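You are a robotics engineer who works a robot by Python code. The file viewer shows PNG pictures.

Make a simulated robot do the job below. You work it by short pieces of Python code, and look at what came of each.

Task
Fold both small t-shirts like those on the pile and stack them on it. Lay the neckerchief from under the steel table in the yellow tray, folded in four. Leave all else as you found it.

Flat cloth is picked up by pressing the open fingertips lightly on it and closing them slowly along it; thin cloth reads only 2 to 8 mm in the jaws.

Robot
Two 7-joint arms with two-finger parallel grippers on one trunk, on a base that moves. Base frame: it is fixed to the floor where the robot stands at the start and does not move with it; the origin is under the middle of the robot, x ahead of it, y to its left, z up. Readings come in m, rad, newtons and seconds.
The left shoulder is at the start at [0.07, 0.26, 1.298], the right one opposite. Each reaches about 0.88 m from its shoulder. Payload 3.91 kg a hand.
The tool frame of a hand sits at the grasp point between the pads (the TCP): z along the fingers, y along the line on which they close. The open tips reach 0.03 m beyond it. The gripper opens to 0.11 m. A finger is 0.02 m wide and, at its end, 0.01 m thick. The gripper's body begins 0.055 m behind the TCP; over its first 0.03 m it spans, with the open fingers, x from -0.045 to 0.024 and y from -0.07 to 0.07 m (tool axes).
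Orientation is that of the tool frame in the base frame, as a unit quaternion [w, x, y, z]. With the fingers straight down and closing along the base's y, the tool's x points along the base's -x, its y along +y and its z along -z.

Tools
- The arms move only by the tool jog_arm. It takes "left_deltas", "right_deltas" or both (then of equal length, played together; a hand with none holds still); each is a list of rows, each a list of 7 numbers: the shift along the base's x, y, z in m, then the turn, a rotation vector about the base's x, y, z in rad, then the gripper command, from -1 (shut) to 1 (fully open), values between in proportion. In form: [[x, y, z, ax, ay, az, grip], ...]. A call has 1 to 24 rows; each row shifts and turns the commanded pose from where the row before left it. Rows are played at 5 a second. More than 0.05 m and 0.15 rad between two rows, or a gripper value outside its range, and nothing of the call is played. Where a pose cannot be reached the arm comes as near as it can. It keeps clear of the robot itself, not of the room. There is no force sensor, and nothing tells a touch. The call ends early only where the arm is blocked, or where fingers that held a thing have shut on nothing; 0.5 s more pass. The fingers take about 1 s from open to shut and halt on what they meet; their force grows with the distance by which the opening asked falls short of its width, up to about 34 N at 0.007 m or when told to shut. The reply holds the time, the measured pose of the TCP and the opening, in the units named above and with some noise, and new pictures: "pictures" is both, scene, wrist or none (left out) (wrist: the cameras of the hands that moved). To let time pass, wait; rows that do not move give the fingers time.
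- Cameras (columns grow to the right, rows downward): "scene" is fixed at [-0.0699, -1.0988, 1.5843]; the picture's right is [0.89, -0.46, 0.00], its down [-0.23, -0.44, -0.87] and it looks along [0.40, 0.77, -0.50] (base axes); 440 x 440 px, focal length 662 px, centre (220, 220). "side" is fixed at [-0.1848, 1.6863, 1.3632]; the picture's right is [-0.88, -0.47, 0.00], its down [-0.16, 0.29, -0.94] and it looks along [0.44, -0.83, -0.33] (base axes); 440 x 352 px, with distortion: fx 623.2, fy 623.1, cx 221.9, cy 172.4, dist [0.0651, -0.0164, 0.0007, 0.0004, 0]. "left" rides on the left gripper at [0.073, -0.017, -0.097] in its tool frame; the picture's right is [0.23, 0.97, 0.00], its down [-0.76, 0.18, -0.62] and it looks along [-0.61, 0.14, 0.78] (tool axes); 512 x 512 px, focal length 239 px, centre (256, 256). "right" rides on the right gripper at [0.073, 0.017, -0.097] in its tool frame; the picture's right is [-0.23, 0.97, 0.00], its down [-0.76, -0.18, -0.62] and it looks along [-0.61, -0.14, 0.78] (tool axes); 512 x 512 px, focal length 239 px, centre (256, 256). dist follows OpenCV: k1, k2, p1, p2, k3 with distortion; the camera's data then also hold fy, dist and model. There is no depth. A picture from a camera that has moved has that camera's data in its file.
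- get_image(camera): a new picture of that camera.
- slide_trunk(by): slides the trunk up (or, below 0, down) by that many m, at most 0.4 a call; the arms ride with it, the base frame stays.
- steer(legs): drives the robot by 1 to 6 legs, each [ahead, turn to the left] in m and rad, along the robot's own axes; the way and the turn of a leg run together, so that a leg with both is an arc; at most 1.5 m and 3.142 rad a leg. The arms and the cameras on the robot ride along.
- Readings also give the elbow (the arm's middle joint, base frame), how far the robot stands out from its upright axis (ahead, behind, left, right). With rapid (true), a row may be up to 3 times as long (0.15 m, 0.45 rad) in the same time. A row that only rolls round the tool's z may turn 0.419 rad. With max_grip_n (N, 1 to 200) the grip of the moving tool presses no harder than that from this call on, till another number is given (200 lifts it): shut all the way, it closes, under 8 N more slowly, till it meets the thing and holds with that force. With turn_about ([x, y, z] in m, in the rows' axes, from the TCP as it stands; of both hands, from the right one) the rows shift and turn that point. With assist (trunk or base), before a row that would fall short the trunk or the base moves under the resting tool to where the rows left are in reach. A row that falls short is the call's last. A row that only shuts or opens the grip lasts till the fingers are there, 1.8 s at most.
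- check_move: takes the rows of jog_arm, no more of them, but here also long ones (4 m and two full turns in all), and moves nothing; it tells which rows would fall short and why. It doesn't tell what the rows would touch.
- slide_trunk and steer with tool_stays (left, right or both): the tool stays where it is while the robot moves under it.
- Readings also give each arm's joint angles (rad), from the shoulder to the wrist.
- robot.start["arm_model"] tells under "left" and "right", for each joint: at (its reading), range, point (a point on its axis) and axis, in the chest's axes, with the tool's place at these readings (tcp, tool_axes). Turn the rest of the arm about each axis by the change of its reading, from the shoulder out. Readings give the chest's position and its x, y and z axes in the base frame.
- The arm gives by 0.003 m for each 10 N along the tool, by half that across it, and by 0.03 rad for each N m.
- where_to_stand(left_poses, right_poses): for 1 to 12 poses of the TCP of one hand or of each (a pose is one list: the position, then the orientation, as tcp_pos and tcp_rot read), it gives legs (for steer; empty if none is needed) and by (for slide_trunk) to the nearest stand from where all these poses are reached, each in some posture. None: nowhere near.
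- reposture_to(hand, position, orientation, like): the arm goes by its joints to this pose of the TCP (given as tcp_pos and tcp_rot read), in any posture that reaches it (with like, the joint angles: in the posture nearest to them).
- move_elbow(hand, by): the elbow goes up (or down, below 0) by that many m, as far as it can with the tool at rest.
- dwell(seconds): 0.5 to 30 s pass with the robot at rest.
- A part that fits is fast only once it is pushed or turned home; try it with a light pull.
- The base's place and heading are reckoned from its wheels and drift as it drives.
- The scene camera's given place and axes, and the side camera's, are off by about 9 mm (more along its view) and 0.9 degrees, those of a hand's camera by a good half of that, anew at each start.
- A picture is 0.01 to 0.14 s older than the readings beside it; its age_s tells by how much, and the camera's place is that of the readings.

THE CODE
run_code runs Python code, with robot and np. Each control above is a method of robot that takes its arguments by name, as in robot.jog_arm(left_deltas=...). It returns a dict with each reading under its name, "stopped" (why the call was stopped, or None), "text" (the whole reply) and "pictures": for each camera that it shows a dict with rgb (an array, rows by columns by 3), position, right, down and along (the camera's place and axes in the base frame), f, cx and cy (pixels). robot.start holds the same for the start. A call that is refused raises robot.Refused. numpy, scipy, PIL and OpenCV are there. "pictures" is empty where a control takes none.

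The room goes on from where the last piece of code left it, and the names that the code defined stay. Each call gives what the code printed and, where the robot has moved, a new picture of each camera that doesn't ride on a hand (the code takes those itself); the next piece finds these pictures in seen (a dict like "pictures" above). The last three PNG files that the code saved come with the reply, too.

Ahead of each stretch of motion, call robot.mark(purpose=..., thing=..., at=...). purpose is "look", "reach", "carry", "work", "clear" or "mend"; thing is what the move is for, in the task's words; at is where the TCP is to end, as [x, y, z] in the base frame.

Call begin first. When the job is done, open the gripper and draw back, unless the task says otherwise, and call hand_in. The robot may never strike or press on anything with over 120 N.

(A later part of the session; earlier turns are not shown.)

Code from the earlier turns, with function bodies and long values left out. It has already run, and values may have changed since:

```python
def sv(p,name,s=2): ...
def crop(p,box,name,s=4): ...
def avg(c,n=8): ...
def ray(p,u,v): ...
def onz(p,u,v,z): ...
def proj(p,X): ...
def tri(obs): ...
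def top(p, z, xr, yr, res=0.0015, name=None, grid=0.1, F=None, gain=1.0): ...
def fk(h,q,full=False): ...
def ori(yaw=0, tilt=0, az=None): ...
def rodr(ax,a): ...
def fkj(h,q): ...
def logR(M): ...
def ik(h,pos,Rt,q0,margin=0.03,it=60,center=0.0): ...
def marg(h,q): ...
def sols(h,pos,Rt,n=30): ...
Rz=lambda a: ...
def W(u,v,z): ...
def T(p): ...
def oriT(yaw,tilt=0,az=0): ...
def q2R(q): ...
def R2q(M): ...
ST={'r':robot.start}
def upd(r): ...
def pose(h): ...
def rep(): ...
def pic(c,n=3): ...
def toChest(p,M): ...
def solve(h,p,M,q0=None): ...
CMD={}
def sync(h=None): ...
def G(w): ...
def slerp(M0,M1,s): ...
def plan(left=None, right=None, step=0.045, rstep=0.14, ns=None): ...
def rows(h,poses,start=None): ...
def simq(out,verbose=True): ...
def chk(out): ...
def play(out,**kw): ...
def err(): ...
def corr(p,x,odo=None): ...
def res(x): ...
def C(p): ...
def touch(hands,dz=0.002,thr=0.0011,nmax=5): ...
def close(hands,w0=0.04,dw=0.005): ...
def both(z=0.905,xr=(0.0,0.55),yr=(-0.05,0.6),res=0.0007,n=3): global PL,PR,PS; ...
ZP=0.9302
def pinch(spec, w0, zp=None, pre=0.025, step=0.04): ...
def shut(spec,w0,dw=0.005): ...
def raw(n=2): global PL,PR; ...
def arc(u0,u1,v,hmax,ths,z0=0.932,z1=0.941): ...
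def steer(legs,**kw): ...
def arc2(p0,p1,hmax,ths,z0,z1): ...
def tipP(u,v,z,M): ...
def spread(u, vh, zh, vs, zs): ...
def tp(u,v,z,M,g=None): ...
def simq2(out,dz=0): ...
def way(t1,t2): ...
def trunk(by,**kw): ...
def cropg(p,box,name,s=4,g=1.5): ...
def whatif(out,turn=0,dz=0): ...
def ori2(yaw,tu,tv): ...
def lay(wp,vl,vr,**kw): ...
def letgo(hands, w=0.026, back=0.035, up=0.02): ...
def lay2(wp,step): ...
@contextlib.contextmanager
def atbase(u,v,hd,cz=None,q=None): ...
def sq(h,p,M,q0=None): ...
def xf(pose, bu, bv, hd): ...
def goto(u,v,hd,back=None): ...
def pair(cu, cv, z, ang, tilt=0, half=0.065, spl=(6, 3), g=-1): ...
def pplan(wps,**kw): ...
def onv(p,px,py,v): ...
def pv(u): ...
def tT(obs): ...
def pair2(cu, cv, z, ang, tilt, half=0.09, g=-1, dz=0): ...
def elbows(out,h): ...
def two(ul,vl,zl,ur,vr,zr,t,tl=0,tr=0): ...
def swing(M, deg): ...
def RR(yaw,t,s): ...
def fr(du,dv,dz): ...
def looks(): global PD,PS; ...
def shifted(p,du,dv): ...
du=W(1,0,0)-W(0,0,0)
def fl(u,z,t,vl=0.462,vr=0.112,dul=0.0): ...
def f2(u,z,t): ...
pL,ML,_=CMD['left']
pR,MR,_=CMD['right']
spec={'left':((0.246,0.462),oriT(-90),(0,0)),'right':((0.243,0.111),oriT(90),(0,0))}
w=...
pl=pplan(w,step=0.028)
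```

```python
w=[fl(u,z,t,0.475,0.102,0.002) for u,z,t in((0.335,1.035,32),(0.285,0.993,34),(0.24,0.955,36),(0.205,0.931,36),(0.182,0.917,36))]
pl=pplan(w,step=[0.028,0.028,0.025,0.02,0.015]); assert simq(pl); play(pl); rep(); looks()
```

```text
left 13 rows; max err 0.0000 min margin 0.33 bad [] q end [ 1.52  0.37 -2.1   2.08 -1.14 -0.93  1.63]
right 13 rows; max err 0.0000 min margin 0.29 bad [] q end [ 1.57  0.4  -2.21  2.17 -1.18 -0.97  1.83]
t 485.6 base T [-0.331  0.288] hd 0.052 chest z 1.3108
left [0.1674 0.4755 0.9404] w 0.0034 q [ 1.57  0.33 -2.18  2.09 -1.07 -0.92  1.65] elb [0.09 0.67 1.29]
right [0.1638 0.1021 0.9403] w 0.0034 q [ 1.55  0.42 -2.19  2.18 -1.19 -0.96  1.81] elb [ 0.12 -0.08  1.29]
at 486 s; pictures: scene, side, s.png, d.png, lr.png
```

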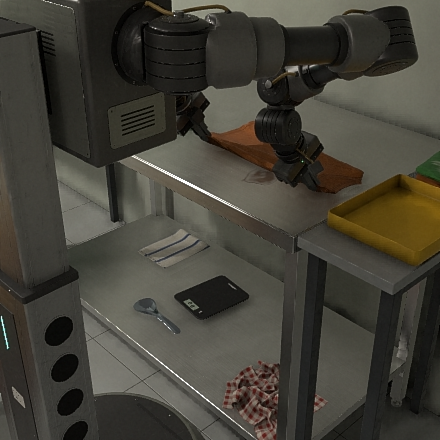

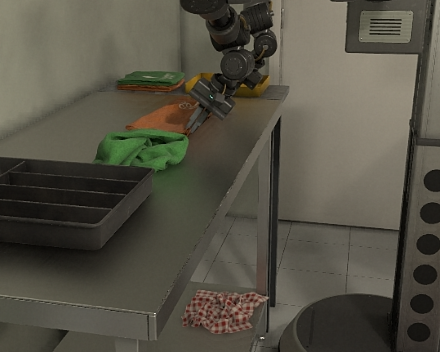

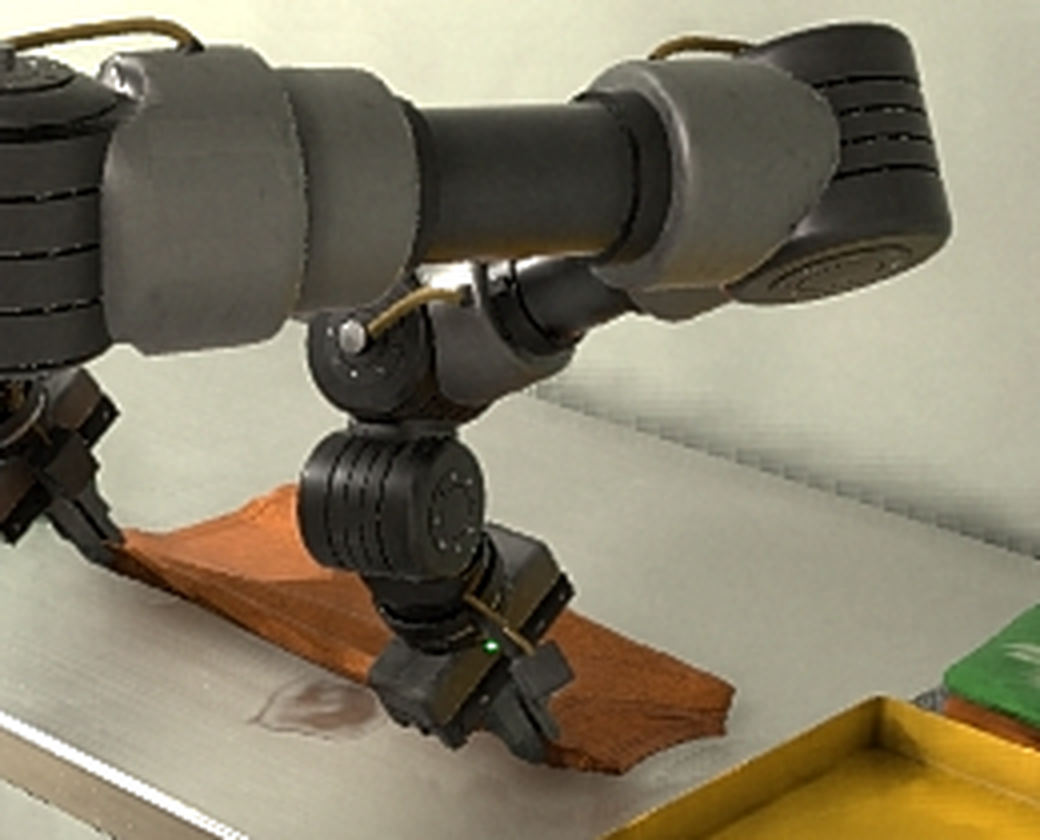

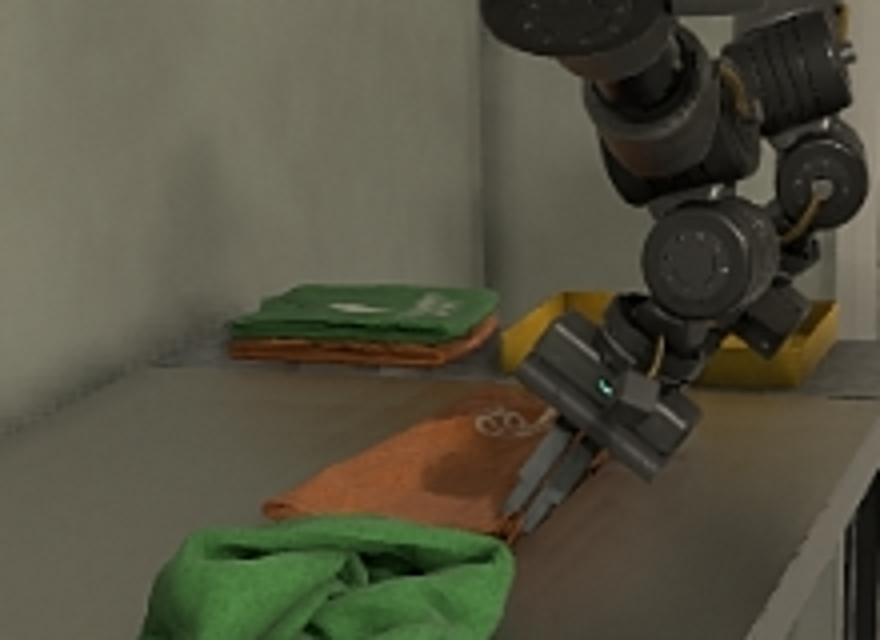

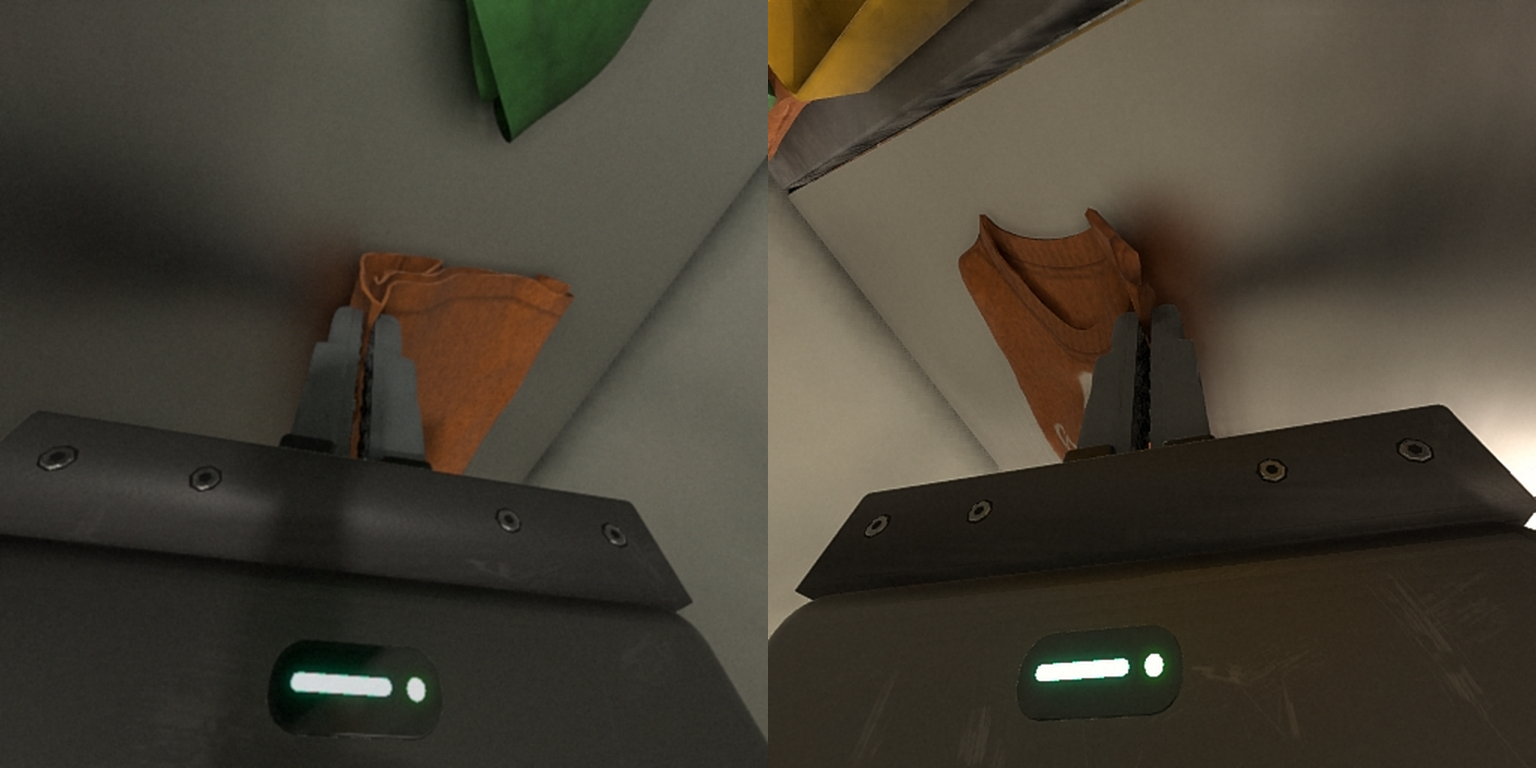

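```python
robot.mark(purpose='reach',thing='orange t-shirt',at=list(W(0.29,0.28,0.93)))
kw={}
for h,u,v,y in(('left',0.26,0.42,-105),('right',0.22,0.14,75)):
    p,M,g=CMD[h]; yy=M[:,1]*np.sign(M[2,1]); p1=p+yy*0.007
    kw[h]=[(p1,None,G(0.026)),None,(p1-M[:,2]*0.035+[0,0,0.008],None,None),(W(u,v,1.10),oriT(y),G(0.1))]
pl=plan(**kw,ns=[3,1,3,0]); assert simq(pl); play(pl); rep()
both(0.91,(0.08,0.45),(0.0,0.56),0.0006)
```

```text
left 12 rows; max err 0.0000 min margin 0.29 bad [] q end [ 1.95  0.1  -2.14  1.38 -1.11  0.47  0.97]
right 12 rows; max err 0.0000 min margin 0.20 bad [] q end [ 2.    0.33 -2.12  1.74 -1.11  0.34  1.68]
t 489.2 base T [-0.331  0.288] hd 0.052 chest z 1.3119
left [0.2615 0.4193 1.099 ] w 0.1002 q [ 1.89  0.12 -2.02  1.34 -1.25  0.4   0.9 ] elb [0.09 0.59 1.42]
right [0.2204 0.1386 1.0988] w 0.1005 q [ 1.93  0.37 -1.99  1.72 -1.24  0.29  1.64] elb [ 0.11 -0.06  1.43]
at 489 s; pictures: scene, side, l.png, r.png, s.png
```

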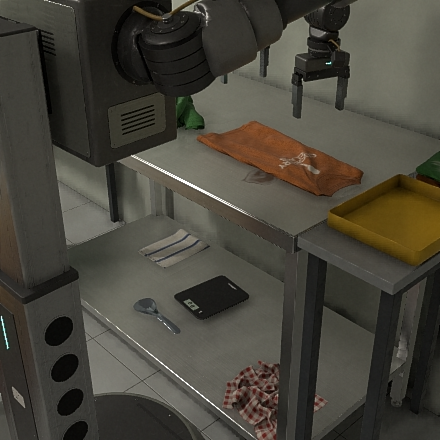

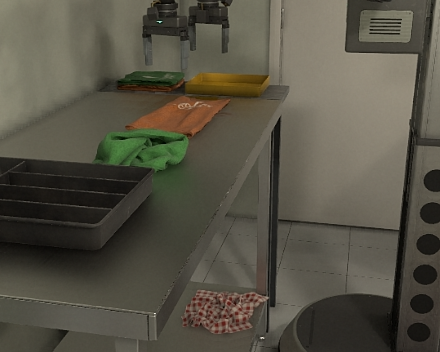

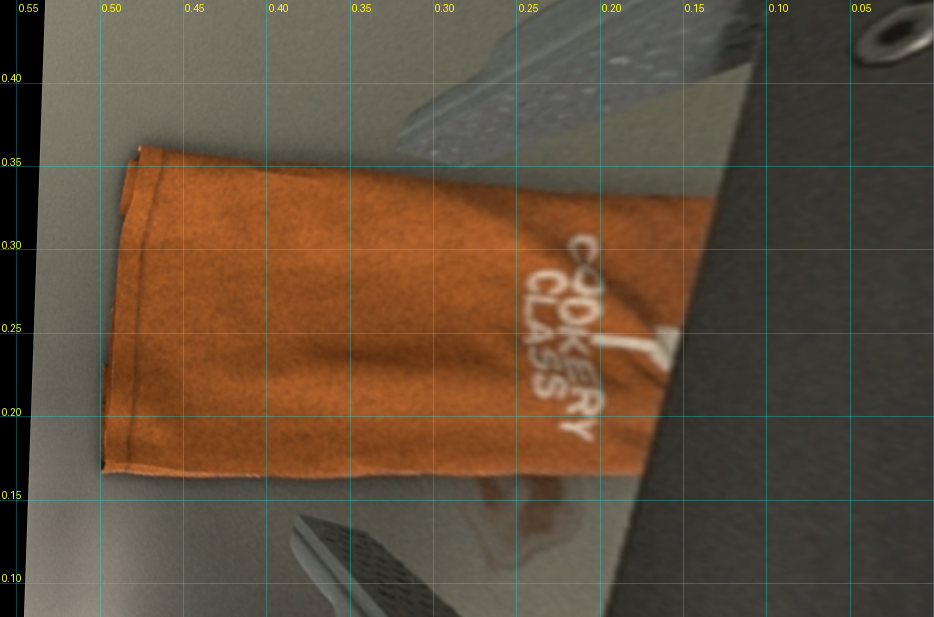

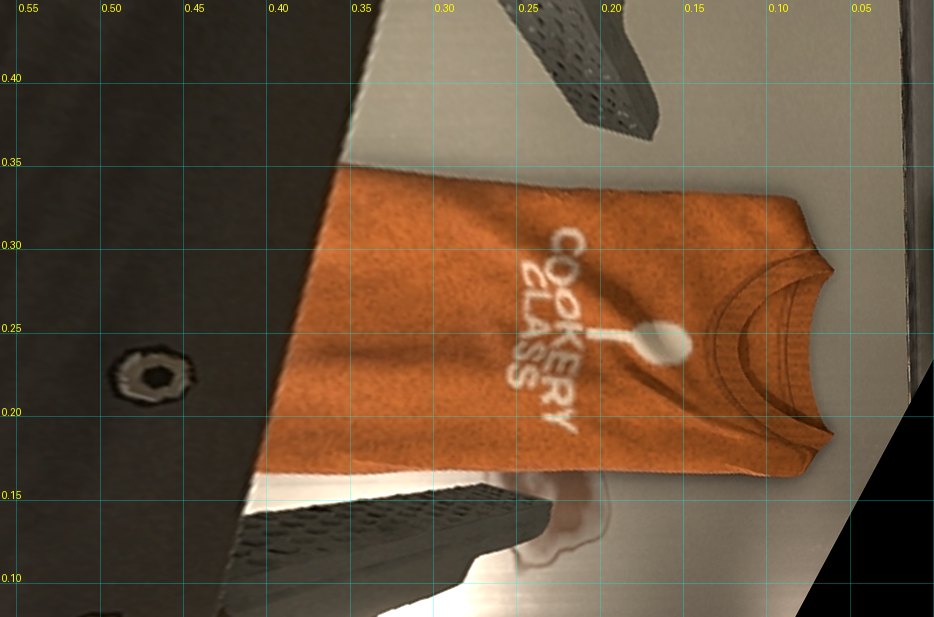

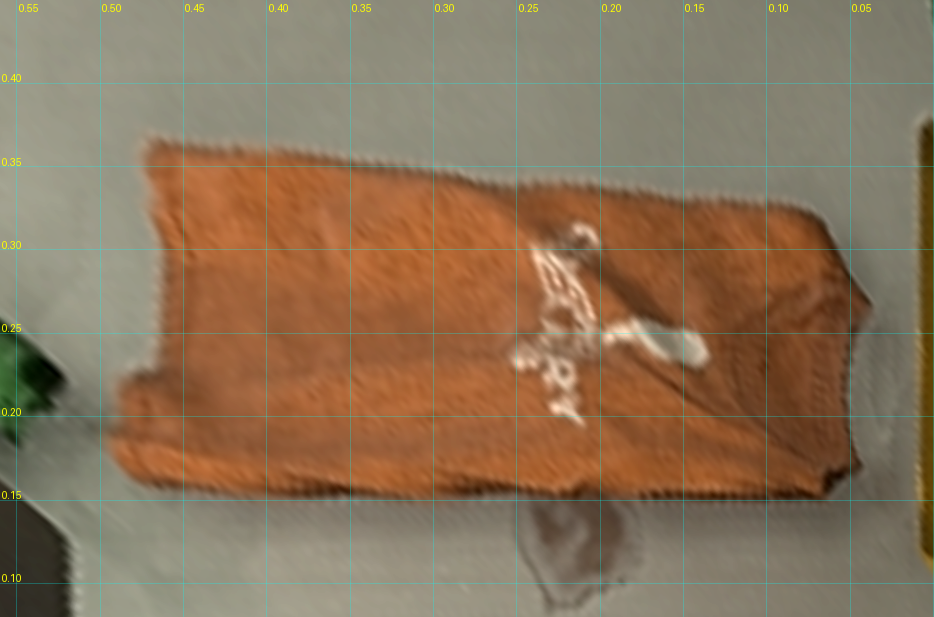

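```python
robot.mark(purpose='mend',thing='orange t-shirt',at=list(W(0.299,0.457,0.93)))
spec={'left':((0.299,0.457),oriT(-92),(0,0))}
pinch(spec,0.04,zp={'left':ZP}); raw()
```

```text
left 8 rows; max err 0.0000 min margin 0.34 bad [] q end [ 1.53  0.08 -2.07  0.95 -1.13  0.25  0.85]
left meas [0.3002 0.4563 0.9332] d [ 0.0012 -0.0007  0.003 ] rot [ 0.007 -0.008 -0.002] w 0.0403
right meas [0.2189 0.1386 1.0995] d [-0.0011 -0.0014 -0.0005] rot [ 0.004  0.001 -0.003] w 0.1005
at 491 s; pictures: scene, side, lr.png
```

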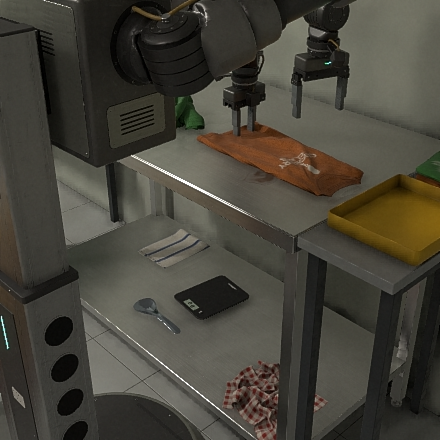

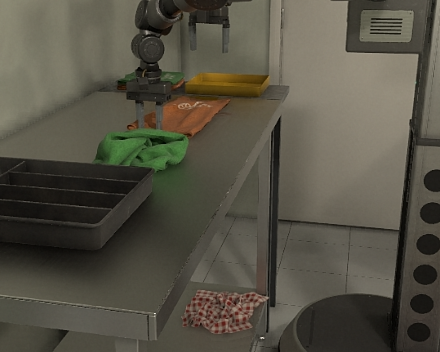

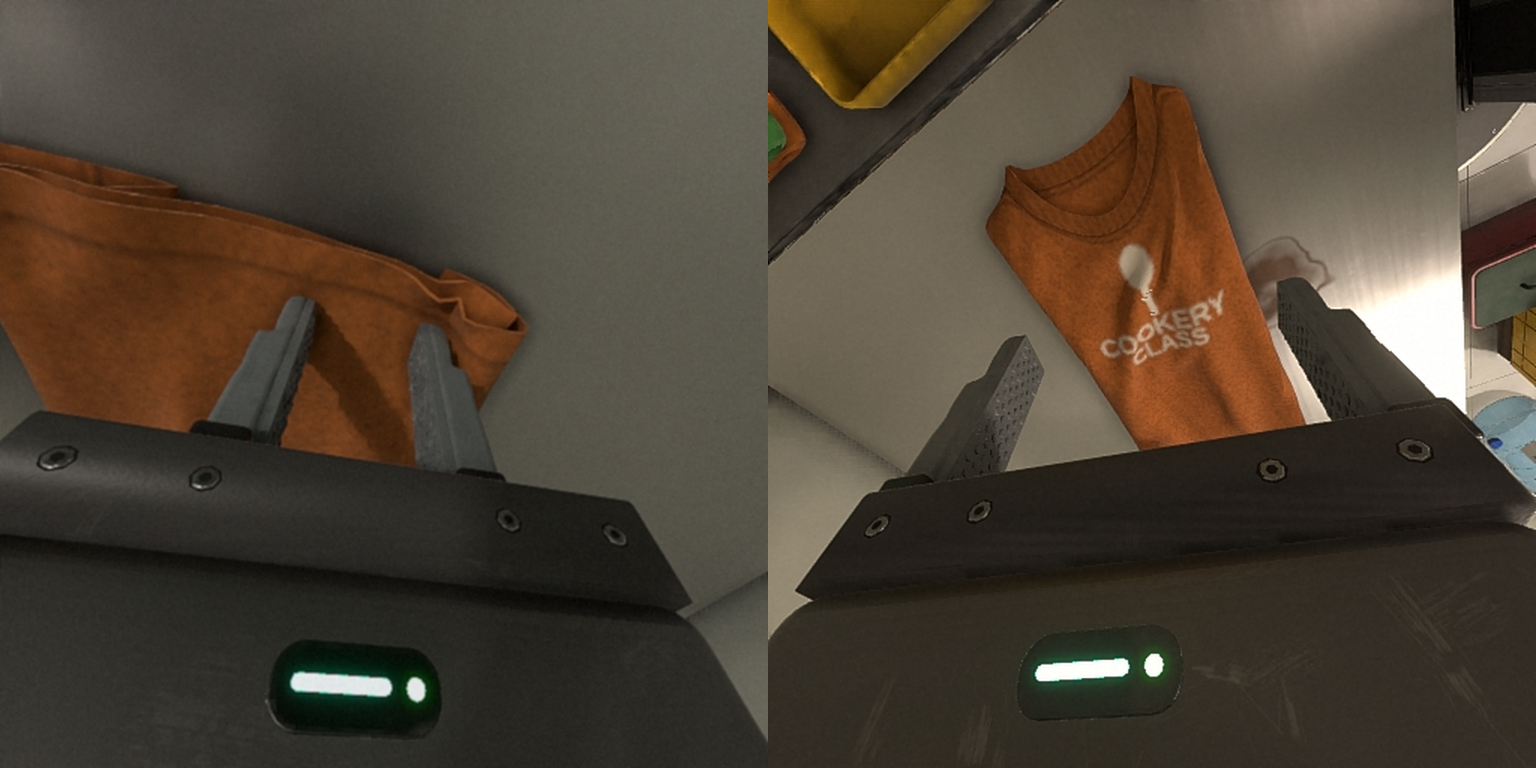

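```python
shut(spec,0.04)
def L1(u,z,t,v=0.457): return tp(u,v,z,ori2(-90,t,0))
if ST['r']['left_grip_width']>0.0028:
    pl=plan(left=[L1(0.288,0.94,-5),L1(0.258,0.985,-15,0.455),L1(0.213,1.012,-25,0.452)],step=0.022); assert simq(pl); play(pl); looks()
```

```text
left meas [0.3012 0.4563 0.9333] d [ 0.0022 -0.0007  0.0031] rot [ 0.004 -0.011  0.001] w 0.0045
right meas [0.2195 0.1385 1.0993] d [-0.0005 -0.0015 -0.0007] rot [ 0.003  0.003 -0.003] w 0.1005
left 8 rows; max err 0.0000 min margin 0.10 bad [] q end [ 1.82 -0.05 -2.47  1.07 -1.12  1.02  0.98]
at 501 s; pictures: scene, side, s.png, d.png, lr.png
```

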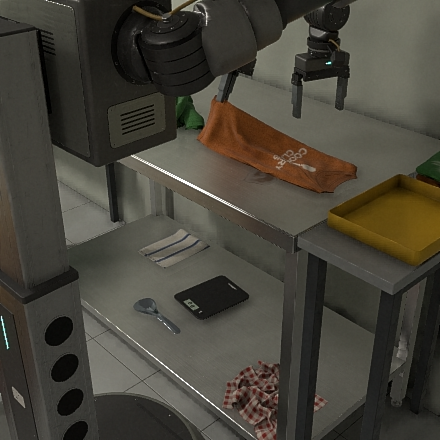

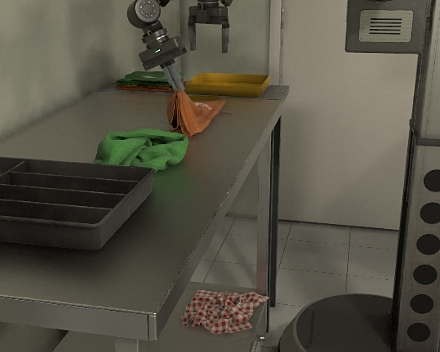

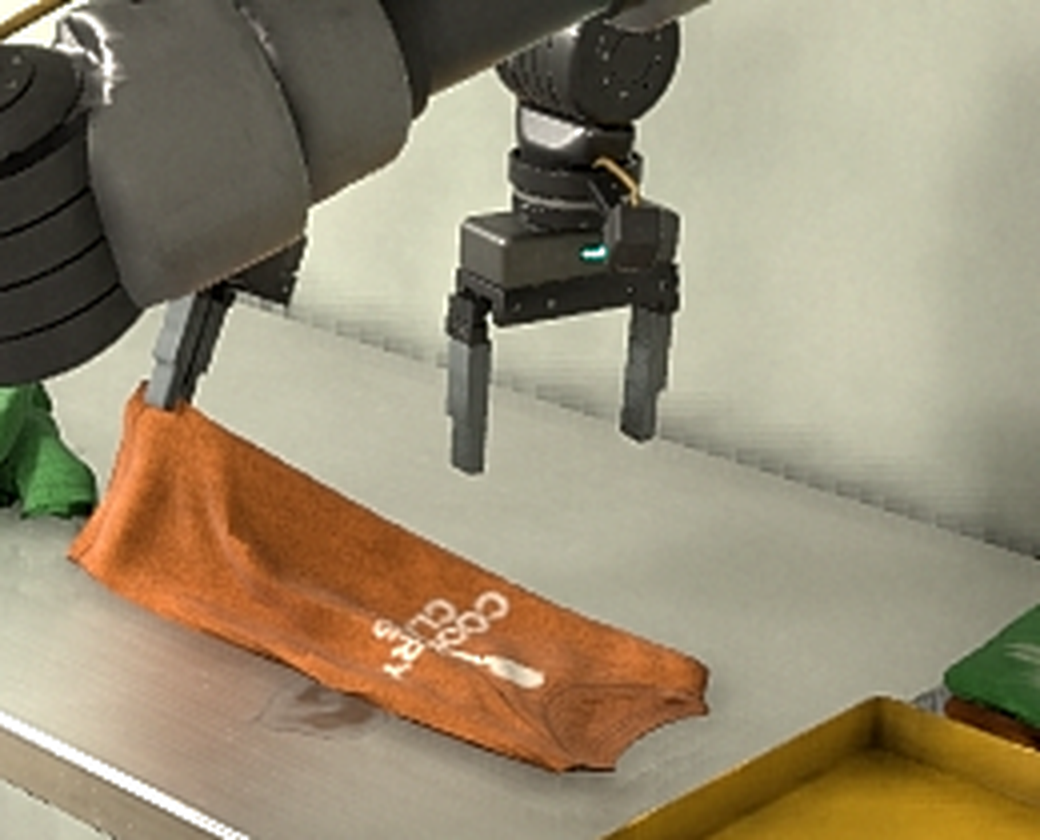

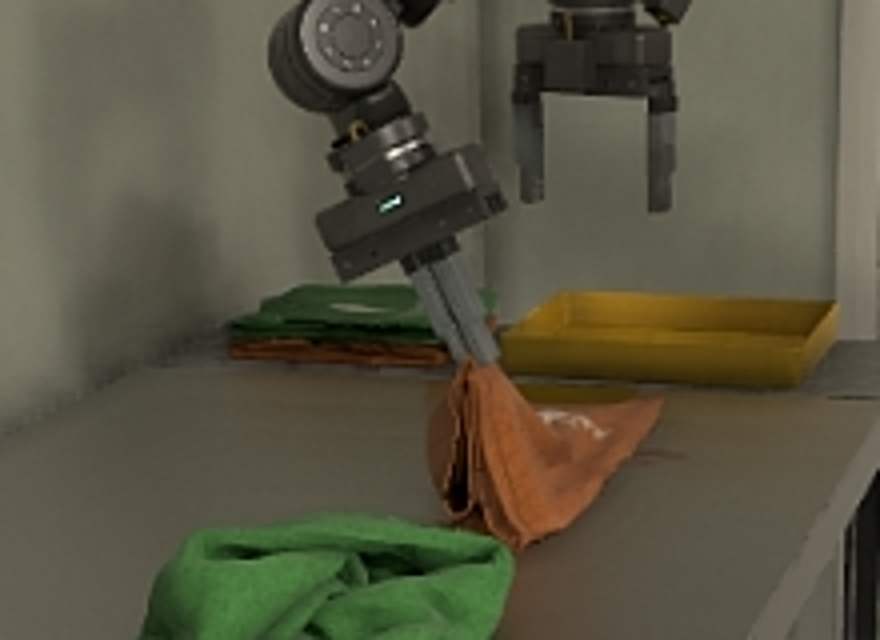

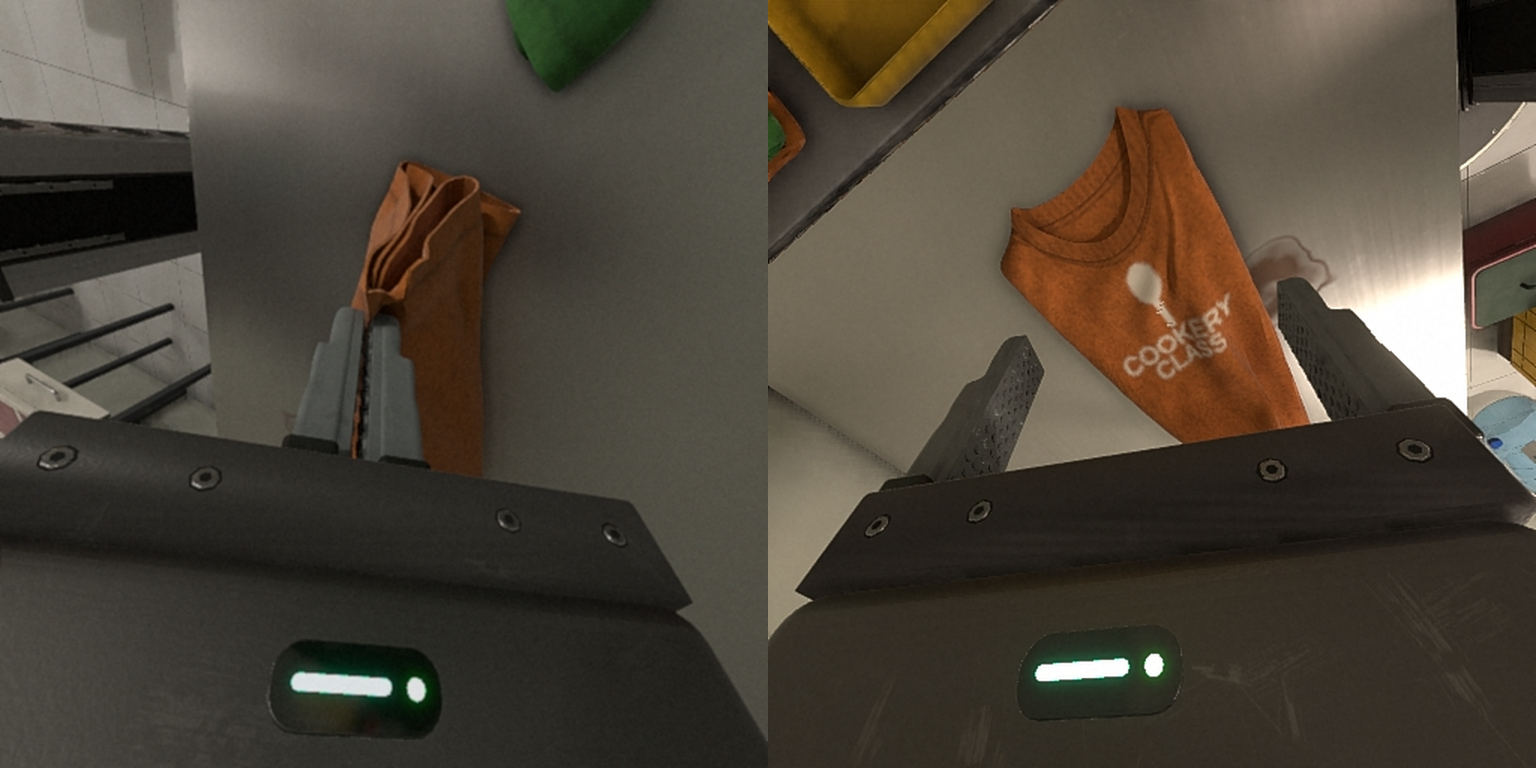

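```python
pl=plan(left=[L1(0.245,0.997,-20,0.453),L1(0.27,0.96,-14,0.454),L1(0.283,0.924,-8,0.455)],step=0.016); assert simq(pl); play(pl); raw()
```

```text
left 9 rows; max err 0.0000 min margin 0.09 bad [] q end [ 1.6   0.   -2.24  0.88 -1.14  0.55  0.89]
at 504 s; pictures: scene, side, lr.png
```

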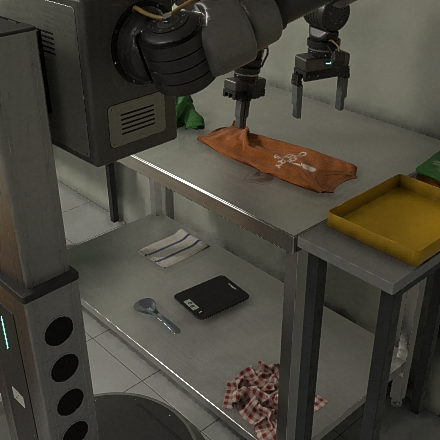

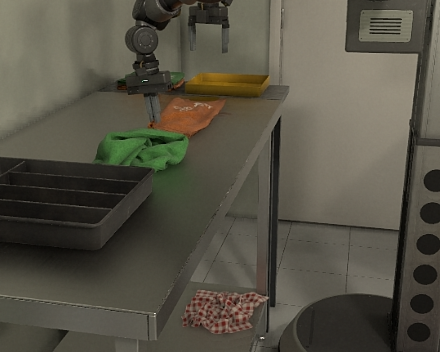

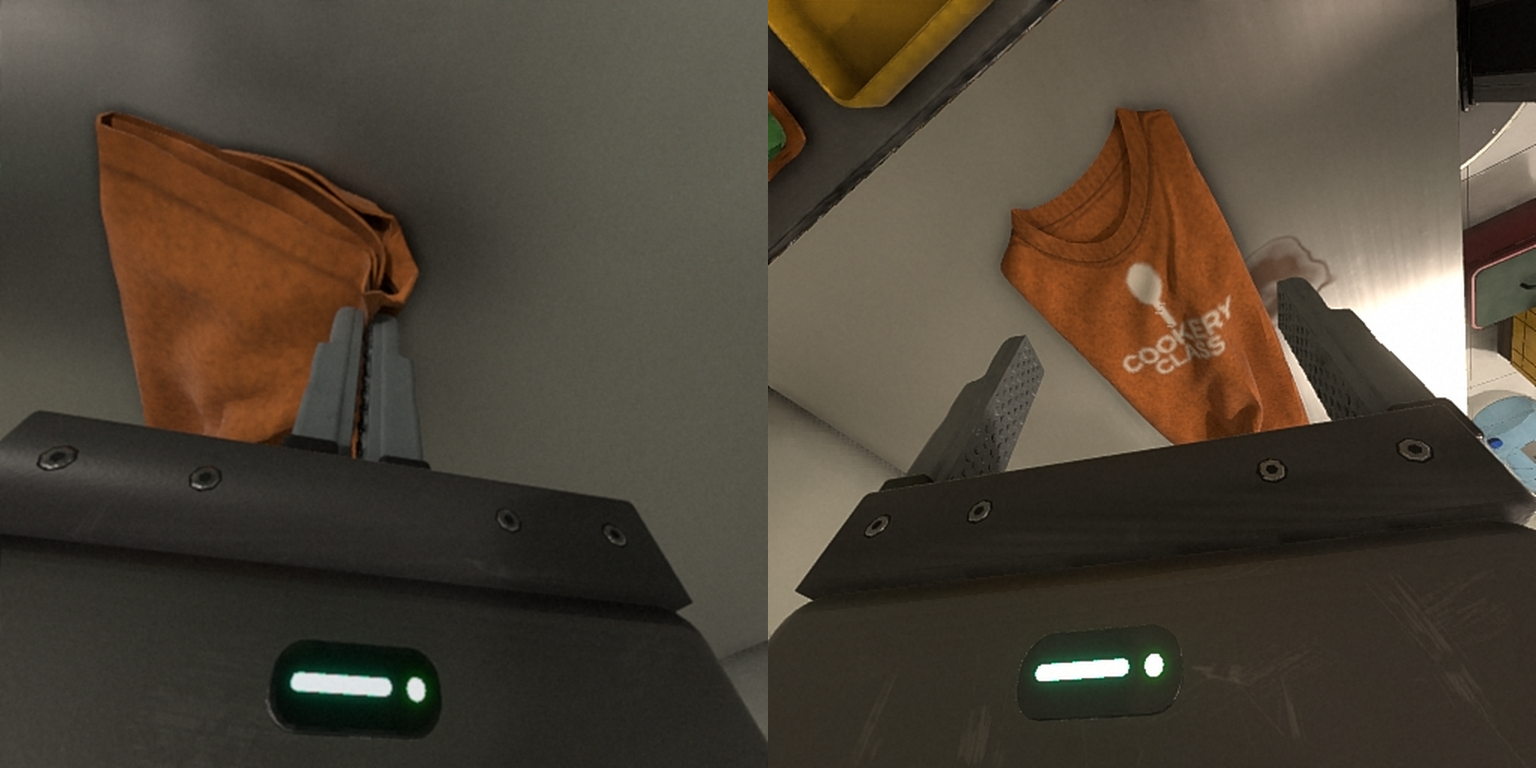

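```python
pl=plan(left=[L1(0.287,0.92,-5,0.478),(None,None,G(0.032)),None,tp(0.29,0.478,0.96,oriT(-90)),(W(0.27,0.43,1.10),oriT(-110),G(0.1))],ns=[2,3,1,2,0]); assert simq(pl); play(pl); rep()
both(0.912,(0.08,0.45),(0.0,0.56),0.0006)
```

```text
left 11 rows; max err 0.0000 min margin 0.32 bad [] q end [ 1.94  0.1  -2.16  1.34 -1.12  0.48  0.84]
t 506.9 base T [-0.331  0.288] hd 0.052 chest z 1.3114
left [0.2701 0.4296 1.1003] w 0.0997 q [ 1.93  0.11 -2.12  1.32 -1.17  0.46  0.81] elb [0.09 0.58 1.43]
right [0.2201 0.1385 1.0989] w 0.1005 q [ 1.93  0.37 -1.99  1.72 -1.24  0.29  1.64] elb [ 0.11 -0.06  1.43]
at 507 s; pictures: scene, side, l.png, r.png, s.png
```

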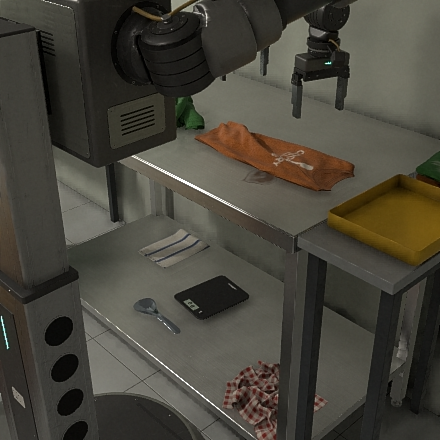

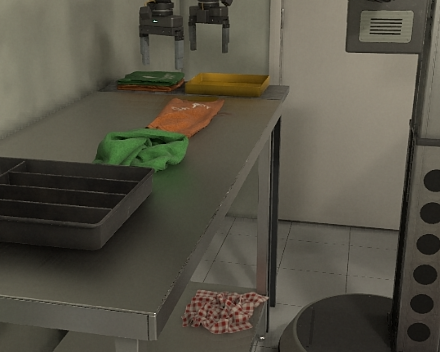

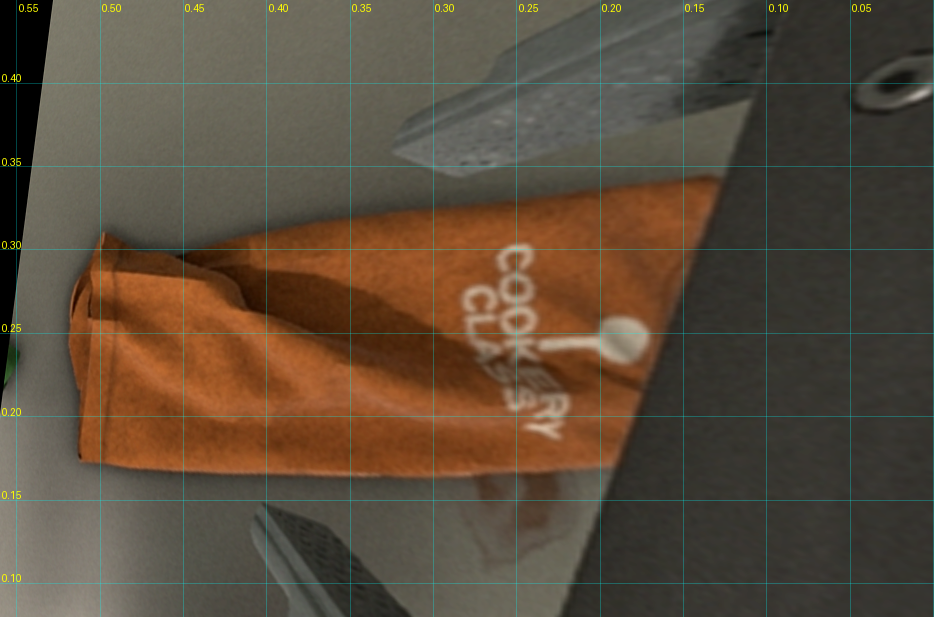

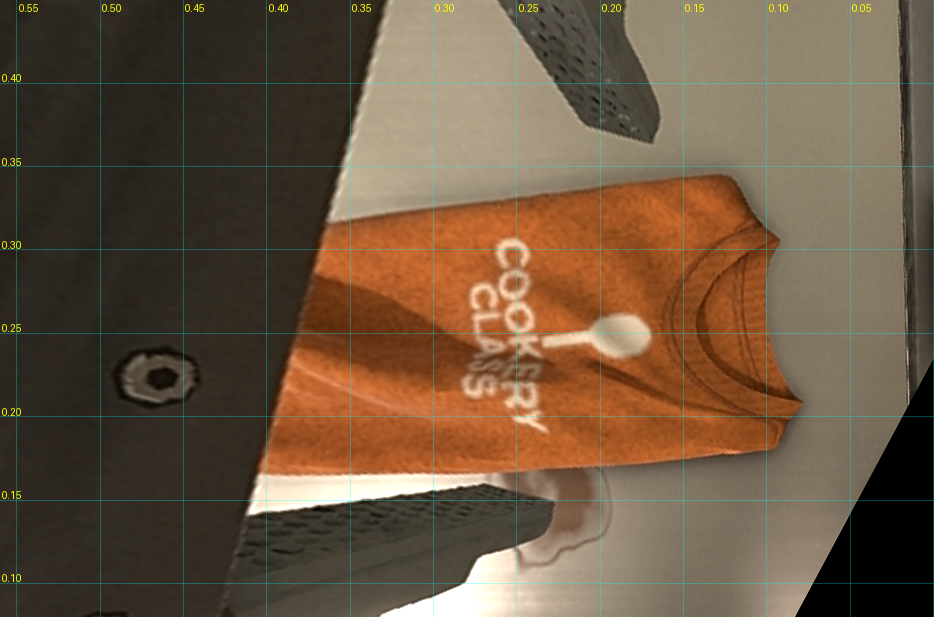

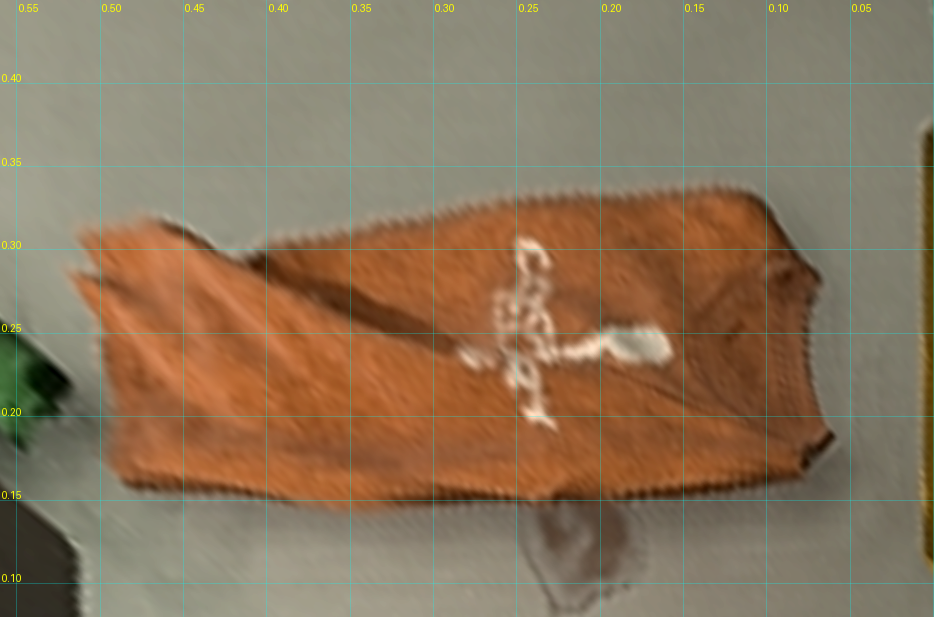

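```python
VM=0.308
def pairL(cu,cv,z,ang,tilt=0,half=0.04,spl=(8,18),g=-1): return pair(cu,cv,z,ang,tilt,half,spl,g)
o=pairL(0.248,VM,0.9,-90)
for h in o: print(h,T(o[h][0]+o[h][1][:,2]*0.03).round(3),'z',(T(W(0,0,0)+o[h][1][:,2])).round(2),'x',(T(W(0,0,0)+o[h][1][:,0])).round(2))
for spl in((8,18),(10,18),(6,22)):
    w=[{'left':tp(0.30,0.36,1.02,ori2(-150,-4,0),G(0.105)),'right':tp(0.18,0.22,1.02,ori2(30,12,0),G(0.105))},
       pairL(0.248,VM,0.96,-90,spl=spl,g=G(0.105)),pairL(0.248,VM,0.905,-90,spl=spl,g=G(0.105)),pairL(0.248,VM,1.0,-90,spl=spl),pairL(0.245,VM-0.01,1.09,-90,spl=spl),pairL(0.25,VM-0.01,1.13,-60,spl=(12,15)),pairL(0.27,VM-0.02,1.17,0,20,spl=(13,13))]
    pl=pplan(w,step=0.05,rstep=0.148); simq(pl); chk(pl)
```

```text
left [0.288 0.308 0.9  ] z [-0.14 -0.   -0.99] x [ 0.99  0.   -0.14]
right [0.208 0.308 0.9  ] z [ 0.31  0.   -0.95] x [-0.95 -0.   -0.31]
left 28 rows; max err 0.0091 min margin 0.02 bad [9, 10, 11, 12] q end [ 2.05  0.18 -1.89  1.64 -1.02  0.15  1.44]
right 28 rows; max err 0.0506 min margin 0.02 bad [7, 8, 9, 10, 11, 12, 13, 14, 15, 16, 17] q end [ 2.08  0.29 -1.93  1.75 -1.03  0.11  1.51]
check: left hand would fall short: row 5, 6 (row 5: the arm would meet the other arm; short by 0.019 m and 0.122 rad; another posture of the arm reaches the last pose; with assist the robot looks for a place from which the rows are in reach)
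right hand would fall short: row 5, 6, 7, 8, 9, 10 (row 5: joint 5, 7 at its end (1 is at the shoulder); short by 0.05 m and 0.262 rad; another posture of the arm reaches the last pose; with assist the robot looks for a place from which the rows are in reach)
left 28 rows; max err 0.0148 min margin 0.02 bad [9, 10, 11, 12, 13, 14, 15, 16] q end [ 2.05  0.18 -1.89  1.64 -1.02  0.15  1.44]
right 28 rows; max err 0.0506 min margin 0.02 bad [7, 8, 9, 10, 11, 12, 13, 14, 15, 16, 17] q end [ 2.08  0.29 -1.93  1.75 -1.03  0.11  1.51]
check: left hand would fall short: row 5, 6, 7, 8, 9 (row 5: the arm would meet the other arm; short by 0.018 m and 0.122 rad; another posture of the arm reaches the last pose; with assist the robot looks for a place from which the rows are in reach)
right hand would fall short: row 5, 6, 7, 8, 9, 10 (row 5: joint 5, 7 at its end (1 is at the shoulder); short by 0.05 m and 0.262 rad; another posture of the arm reaches the last pose; with assist the robot looks for a place from which the rows are in reach)
left 28 rows; max err 0.0037 min margin 0.02 bad [11] q end [ 2.05  0.18 -1.89  1.64 -1.02  0.15  1.44]
right 28 rows; max err 0.0594 min margin 0.02 bad [7, 8, 9, 10, 11, 12, 13, 14, 15, 16, 17] q end [ 2.08  0.29 -1.93  1.75 -1.03  0.11  1.51]
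check: left hand would fall short: row 5, 6 (row 5: the arm would meet the other arm; short by 0.005 m and 0.035 rad; another posture of the arm reaches the last pose; with assist the robot looks for a place from which the rows are in reach)
right hand would fall short: row 4, 5, 6, 7, 8, 9 (row 4: joint 5, 7 at its end (1 is at the shoulder); short by 0.003 m and 0.017 rad; another posture of the arm reaches the last pose; with assist the robot looks for a place from which the rows are in reach)
at 507 s; pictures: scene, side
```

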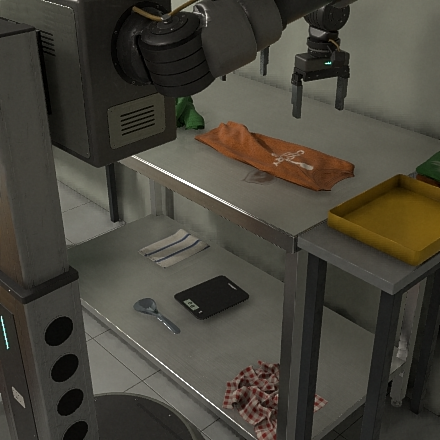

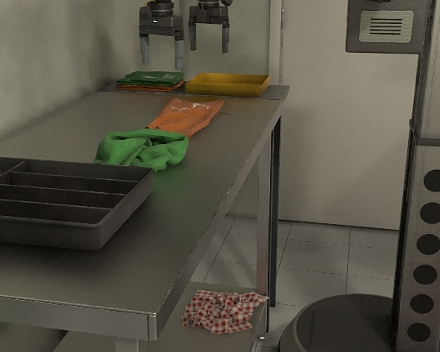

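```python
b=ST['r']['robot x, y, heading']; bT=T([b[0],b[1],0])
qn0=np.array([1.7,0.1,-2.1,1.2,-1.1,0.3,0.9])
for du_ in (0,0.03):
  for hd in (-40,-30,-20,-10,3):
    with atbase(bT[0]+du_,bT[1],np.radians(hd)):
        s=''
        for z in (0.905,1.10):
            for h,u,M,q7 in(('left',0.288,ori2(-180,-8,0),-0.4),('right',0.208,ori2(0,18,0),2.6),('right',0.208,ori2(180,24,0),-0.2)):
                q0=qn0.copy(); q0[6]=q7; q,e=sq(h,tipP(u,VM,z,M),M,q0); s+=' | %s e%.3f m%.2f q7 %5.2f'%(h[0],e,marg(h,q),q[6])
        print(du_,hd,s)
```

```text
0 -40  | l e0.000 m0.32 q7 -0.15 | r e0.318 m0.02 q7  2.87 | r e0.347 m0.02 q7 -1.14 | l e0.000 m0.18 q7 -0.04 | r e0.131 m0.02 q7  2.56 | r e0.320 m0.02 q7  0.10
0 -30  | l e0.000 m0.35 q7 -0.19 | r e0.229 m0.02 q7  2.03 | r e0.160 m0.02 q7 -1.19 | l e0.000 m0.27 q7 -0.08 | r e0.151 m0.02 q7  2.63 | r e0.129 m0.02 q7 -0.31
0 -20  | l e0.000 m0.36 q7 -0.28 | r e0.036 m0.02 q7  2.61 | r e0.011 m0.02 q7 -0.84 | l e0.000 m0.32 q7 -0.17 | r e0.022 m0.02 q7  2.84 | r e0.016 m0.02 q7 -0.23
0 -10  | l e0.000 m0.34 q7 -0.42 | r e0.000 m0.13 q7  2.83 | r e0.000 m0.12 q7 -0.16 | l e0.000 m0.28 q7 -0.29 | r e0.008 m0.02 q7  2.98 | r e0.000 m0.11 q7  0.12
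0 3  | l e0.009 m0.02 q7 -0.43 | r e0.012 m0.02 q7  2.98 | r e0.000 m0.30 q7  0.18 | l e0.001 m0.02 q7 -0.43 | r e0.048 m0.02 q7  2.98 | r e0.000 m0.33 q7  0.35
0.03 -40  | l e0.000 m0.32 q7 -0.06 | r e0.203 m0.02 q7  2.38 | r e0.088 m0.02 q7 -1.70 | l e0.000 m0.18 q7  0.07 | r e0.119 m0.02 q7  2.65 | r e0.112 m0.02 q7 -0.50
0.03 -30  | l e0.000 m0.35 q7 -0.09 | r e0.115 m0.02 q7  2.12 | r e0.133 m0.02 q7 -0.52 | l e0.000 m0.28 q7  0.02 | r e0.065 m0.02 q7  2.80 | r e0.141 m0.02 q7 -0.16
0.03 -20  | l e0.000 m0.37 q7 -0.17 | r e0.012 m0.02 q7  2.56 | r e0.004 m0.02 q7 -0.57 | l e0.000 m0.33 q7 -0.06 | r e0.015 m0.02 q7  2.98 | r e0.012 m0.02 q7 -0.09
0.03 -10  | l e0.000 m0.35 q7 -0.30 | r e0.000 m0.02 q7  2.98 | r e0.000 m0.11 q7 -0.00 | l e0.000 m0.35 q7 -0.17 | r e0.028 m0.02 q7  2.98 | r e0.000 m0.11 q7  0.23
0.03 3  | l e0.000 m0.07 q7 -0.45 | r e0.030 m0.02 q7  2.98 | r e0.000 m0.28 q7  0.32 | l e0.000 m0.12 q7 -0.33 | r e0.068 m0.02 q7  2.98 | r e0.000 m0.31 q7  0.46
at 507 s; pictures: none, as the robot has not moved
```

```python
def xfw(w,B): return [{h:xf(x[h],*B) for h in x} for x in w]
for hd,spl in((-10,(8,18)),(-12,(10,17)),(-10,(11,18)),(-13,(12,15))):
    B=(bT[0],bT[1],np.radians(hd))
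    w=[{'left':tp(0.31,0.33,1.02,ori2(-155,-6,0),G(0.105)),'right':tp(0.17,0.23,1.02,ori2(28,14,0),G(0.105))},
       pairL(0.248,VM,0.96,-90,spl=spl,g=G(0.105)),pairL(0.248,VM,0.905,-90,spl=spl,g=G(0.105)),pairL(0.248,VM,0.99,-90,spl=spl),pairL(0.245,VM-0.015,1.07,-82,spl=spl),pairL(0.25,VM-0.05,1.12,-55,spl=(13,15)),pairL(0.26,0.19,1.17,-10,20,spl=(13,13))]
    pl=pplan(xfw(w,B),step=0.055,rstep=0.17); print(hd,spl); simq(pl); 
    try: chk(pl)
    except Exception as e: print(e)
```

```text
-10 (8, 18)
left 21 rows; max err 0.0000 min margin 0.33 bad [] q end [ 2.07  0.26 -1.91  1.72 -1.03  0.12  1.48]
right 21 rows; max err 0.0000 min margin 0.02 bad [] q end [ 2.07  0.21 -1.91  1.69 -1.02  0.13  1.49]
check: every row is in reach
-12 (10, 17)
left 22 rows; max err 0.0000 min margin 0.33 bad [] q end [ 2.08  0.31 -1.91  1.76 -1.04  0.11  1.5 ]
right 22 rows; max err 0.0000 min margin 0.03 bad [] q end [ 2.06  0.17 -1.9   1.64 -1.01  0.15  1.47]
check: every row is in reach
-10 (11, 18)
left 21 rows; max err 0.0000 min margin 0.30 bad [] q end [ 2.07  0.26 -1.91  1.72 -1.03  0.12  1.48]
right 21 rows; max err 0.0000 min margin 0.02 bad [] q end [ 2.07  0.21 -1.91  1.69 -1.02  0.13  1.49]
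check: every row is in reach
-13 (12, 15)
left 22 rows; max err 0.0000 min margin 0.31 bad [] q end [ 2.08  0.33 -1.92  1.78 -1.04  0.1   1.51]
right 22 rows; max err 0.0000 min margin 0.04 bad [] q end [ 2.06  0.15 -1.9   1.62 -1.01  0.15  1.45]
check: every row is in reach
at 507 s; pictures: scene, side
```

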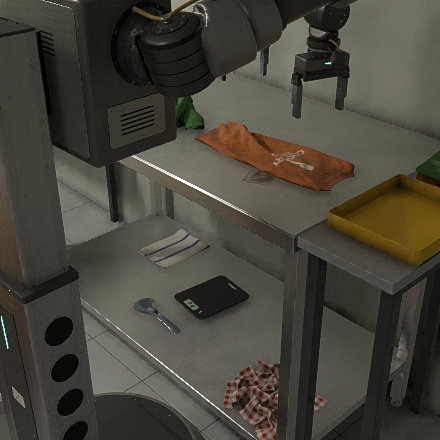

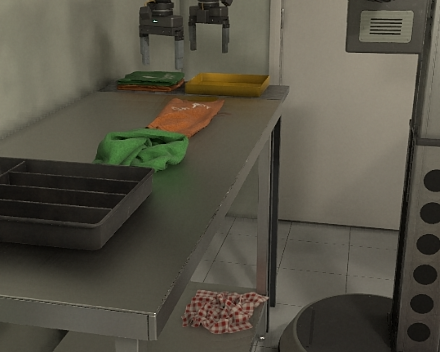

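```python
robot.mark(purpose='reach',thing='orange t-shirt',at=list(W(0.29,VM,0.93)))
steer([[0,-0.275]])
spl=(12,15)
w=[{'left':tp(0.31,0.33,1.02,ori2(-155,-8,0),G(0.105)),'right':tp(0.17,0.22,1.02,ori2(28,13,0),G(0.105))},pairL(0.248,VM,0.965,-90,spl=spl,g=G(0.105))]
pl=pplan(w); assert simq(pl); t=chk(pl)
if 'every row' in t:
    play(pl); rep(); both(0.912,(0.1,0.42),(0.05,0.55),0.0006)
```

```text
t 508.7 base T [-0.332  0.286] hd -0.231 chest z 1.3114
left [0.2863 0.2593 1.1   ] w 0.0997 q [ 1.92  0.11 -2.12  1.32 -1.16  0.46  0.81] elb [0.16 0.46 1.43]
right [ 0.158  -0.0063  1.099 ] w 0.1005 q [ 1.93  0.37 -1.99  1.72 -1.24  0.29  1.64] elb [-0.01 -0.17  1.43]
left 10 rows; max err 0.0000 min margin 0.32 bad [] q end [ 1.71  0.13 -2.23  1.09 -1.12  0.61 -0.35]
right 10 rows; max err 0.0000 min margin 0.05 bad [] q end [ 1.57 -0.35 -1.81  1.19 -1.28 -0.17  2.89]
check: every row is in reach
t 511.9 base T [-0.332  0.286] hd -0.231 chest z 1.3118
left [0.2948 0.3095 0.9948] w 0.1056 q [ 1.73  0.12 -2.28  1.1  -1.08  0.64 -0.32] elb [0.17 0.46 1.35]
right [0.2008 0.3098 0.995 ] w 0.1033 q [ 1.6  -0.36 -1.86  1.2  -1.24 -0.12  2.92] elb [0.05 0.1  1.31]
at 512 s; pictures: scene, side, l.png, r.png, s.png
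```

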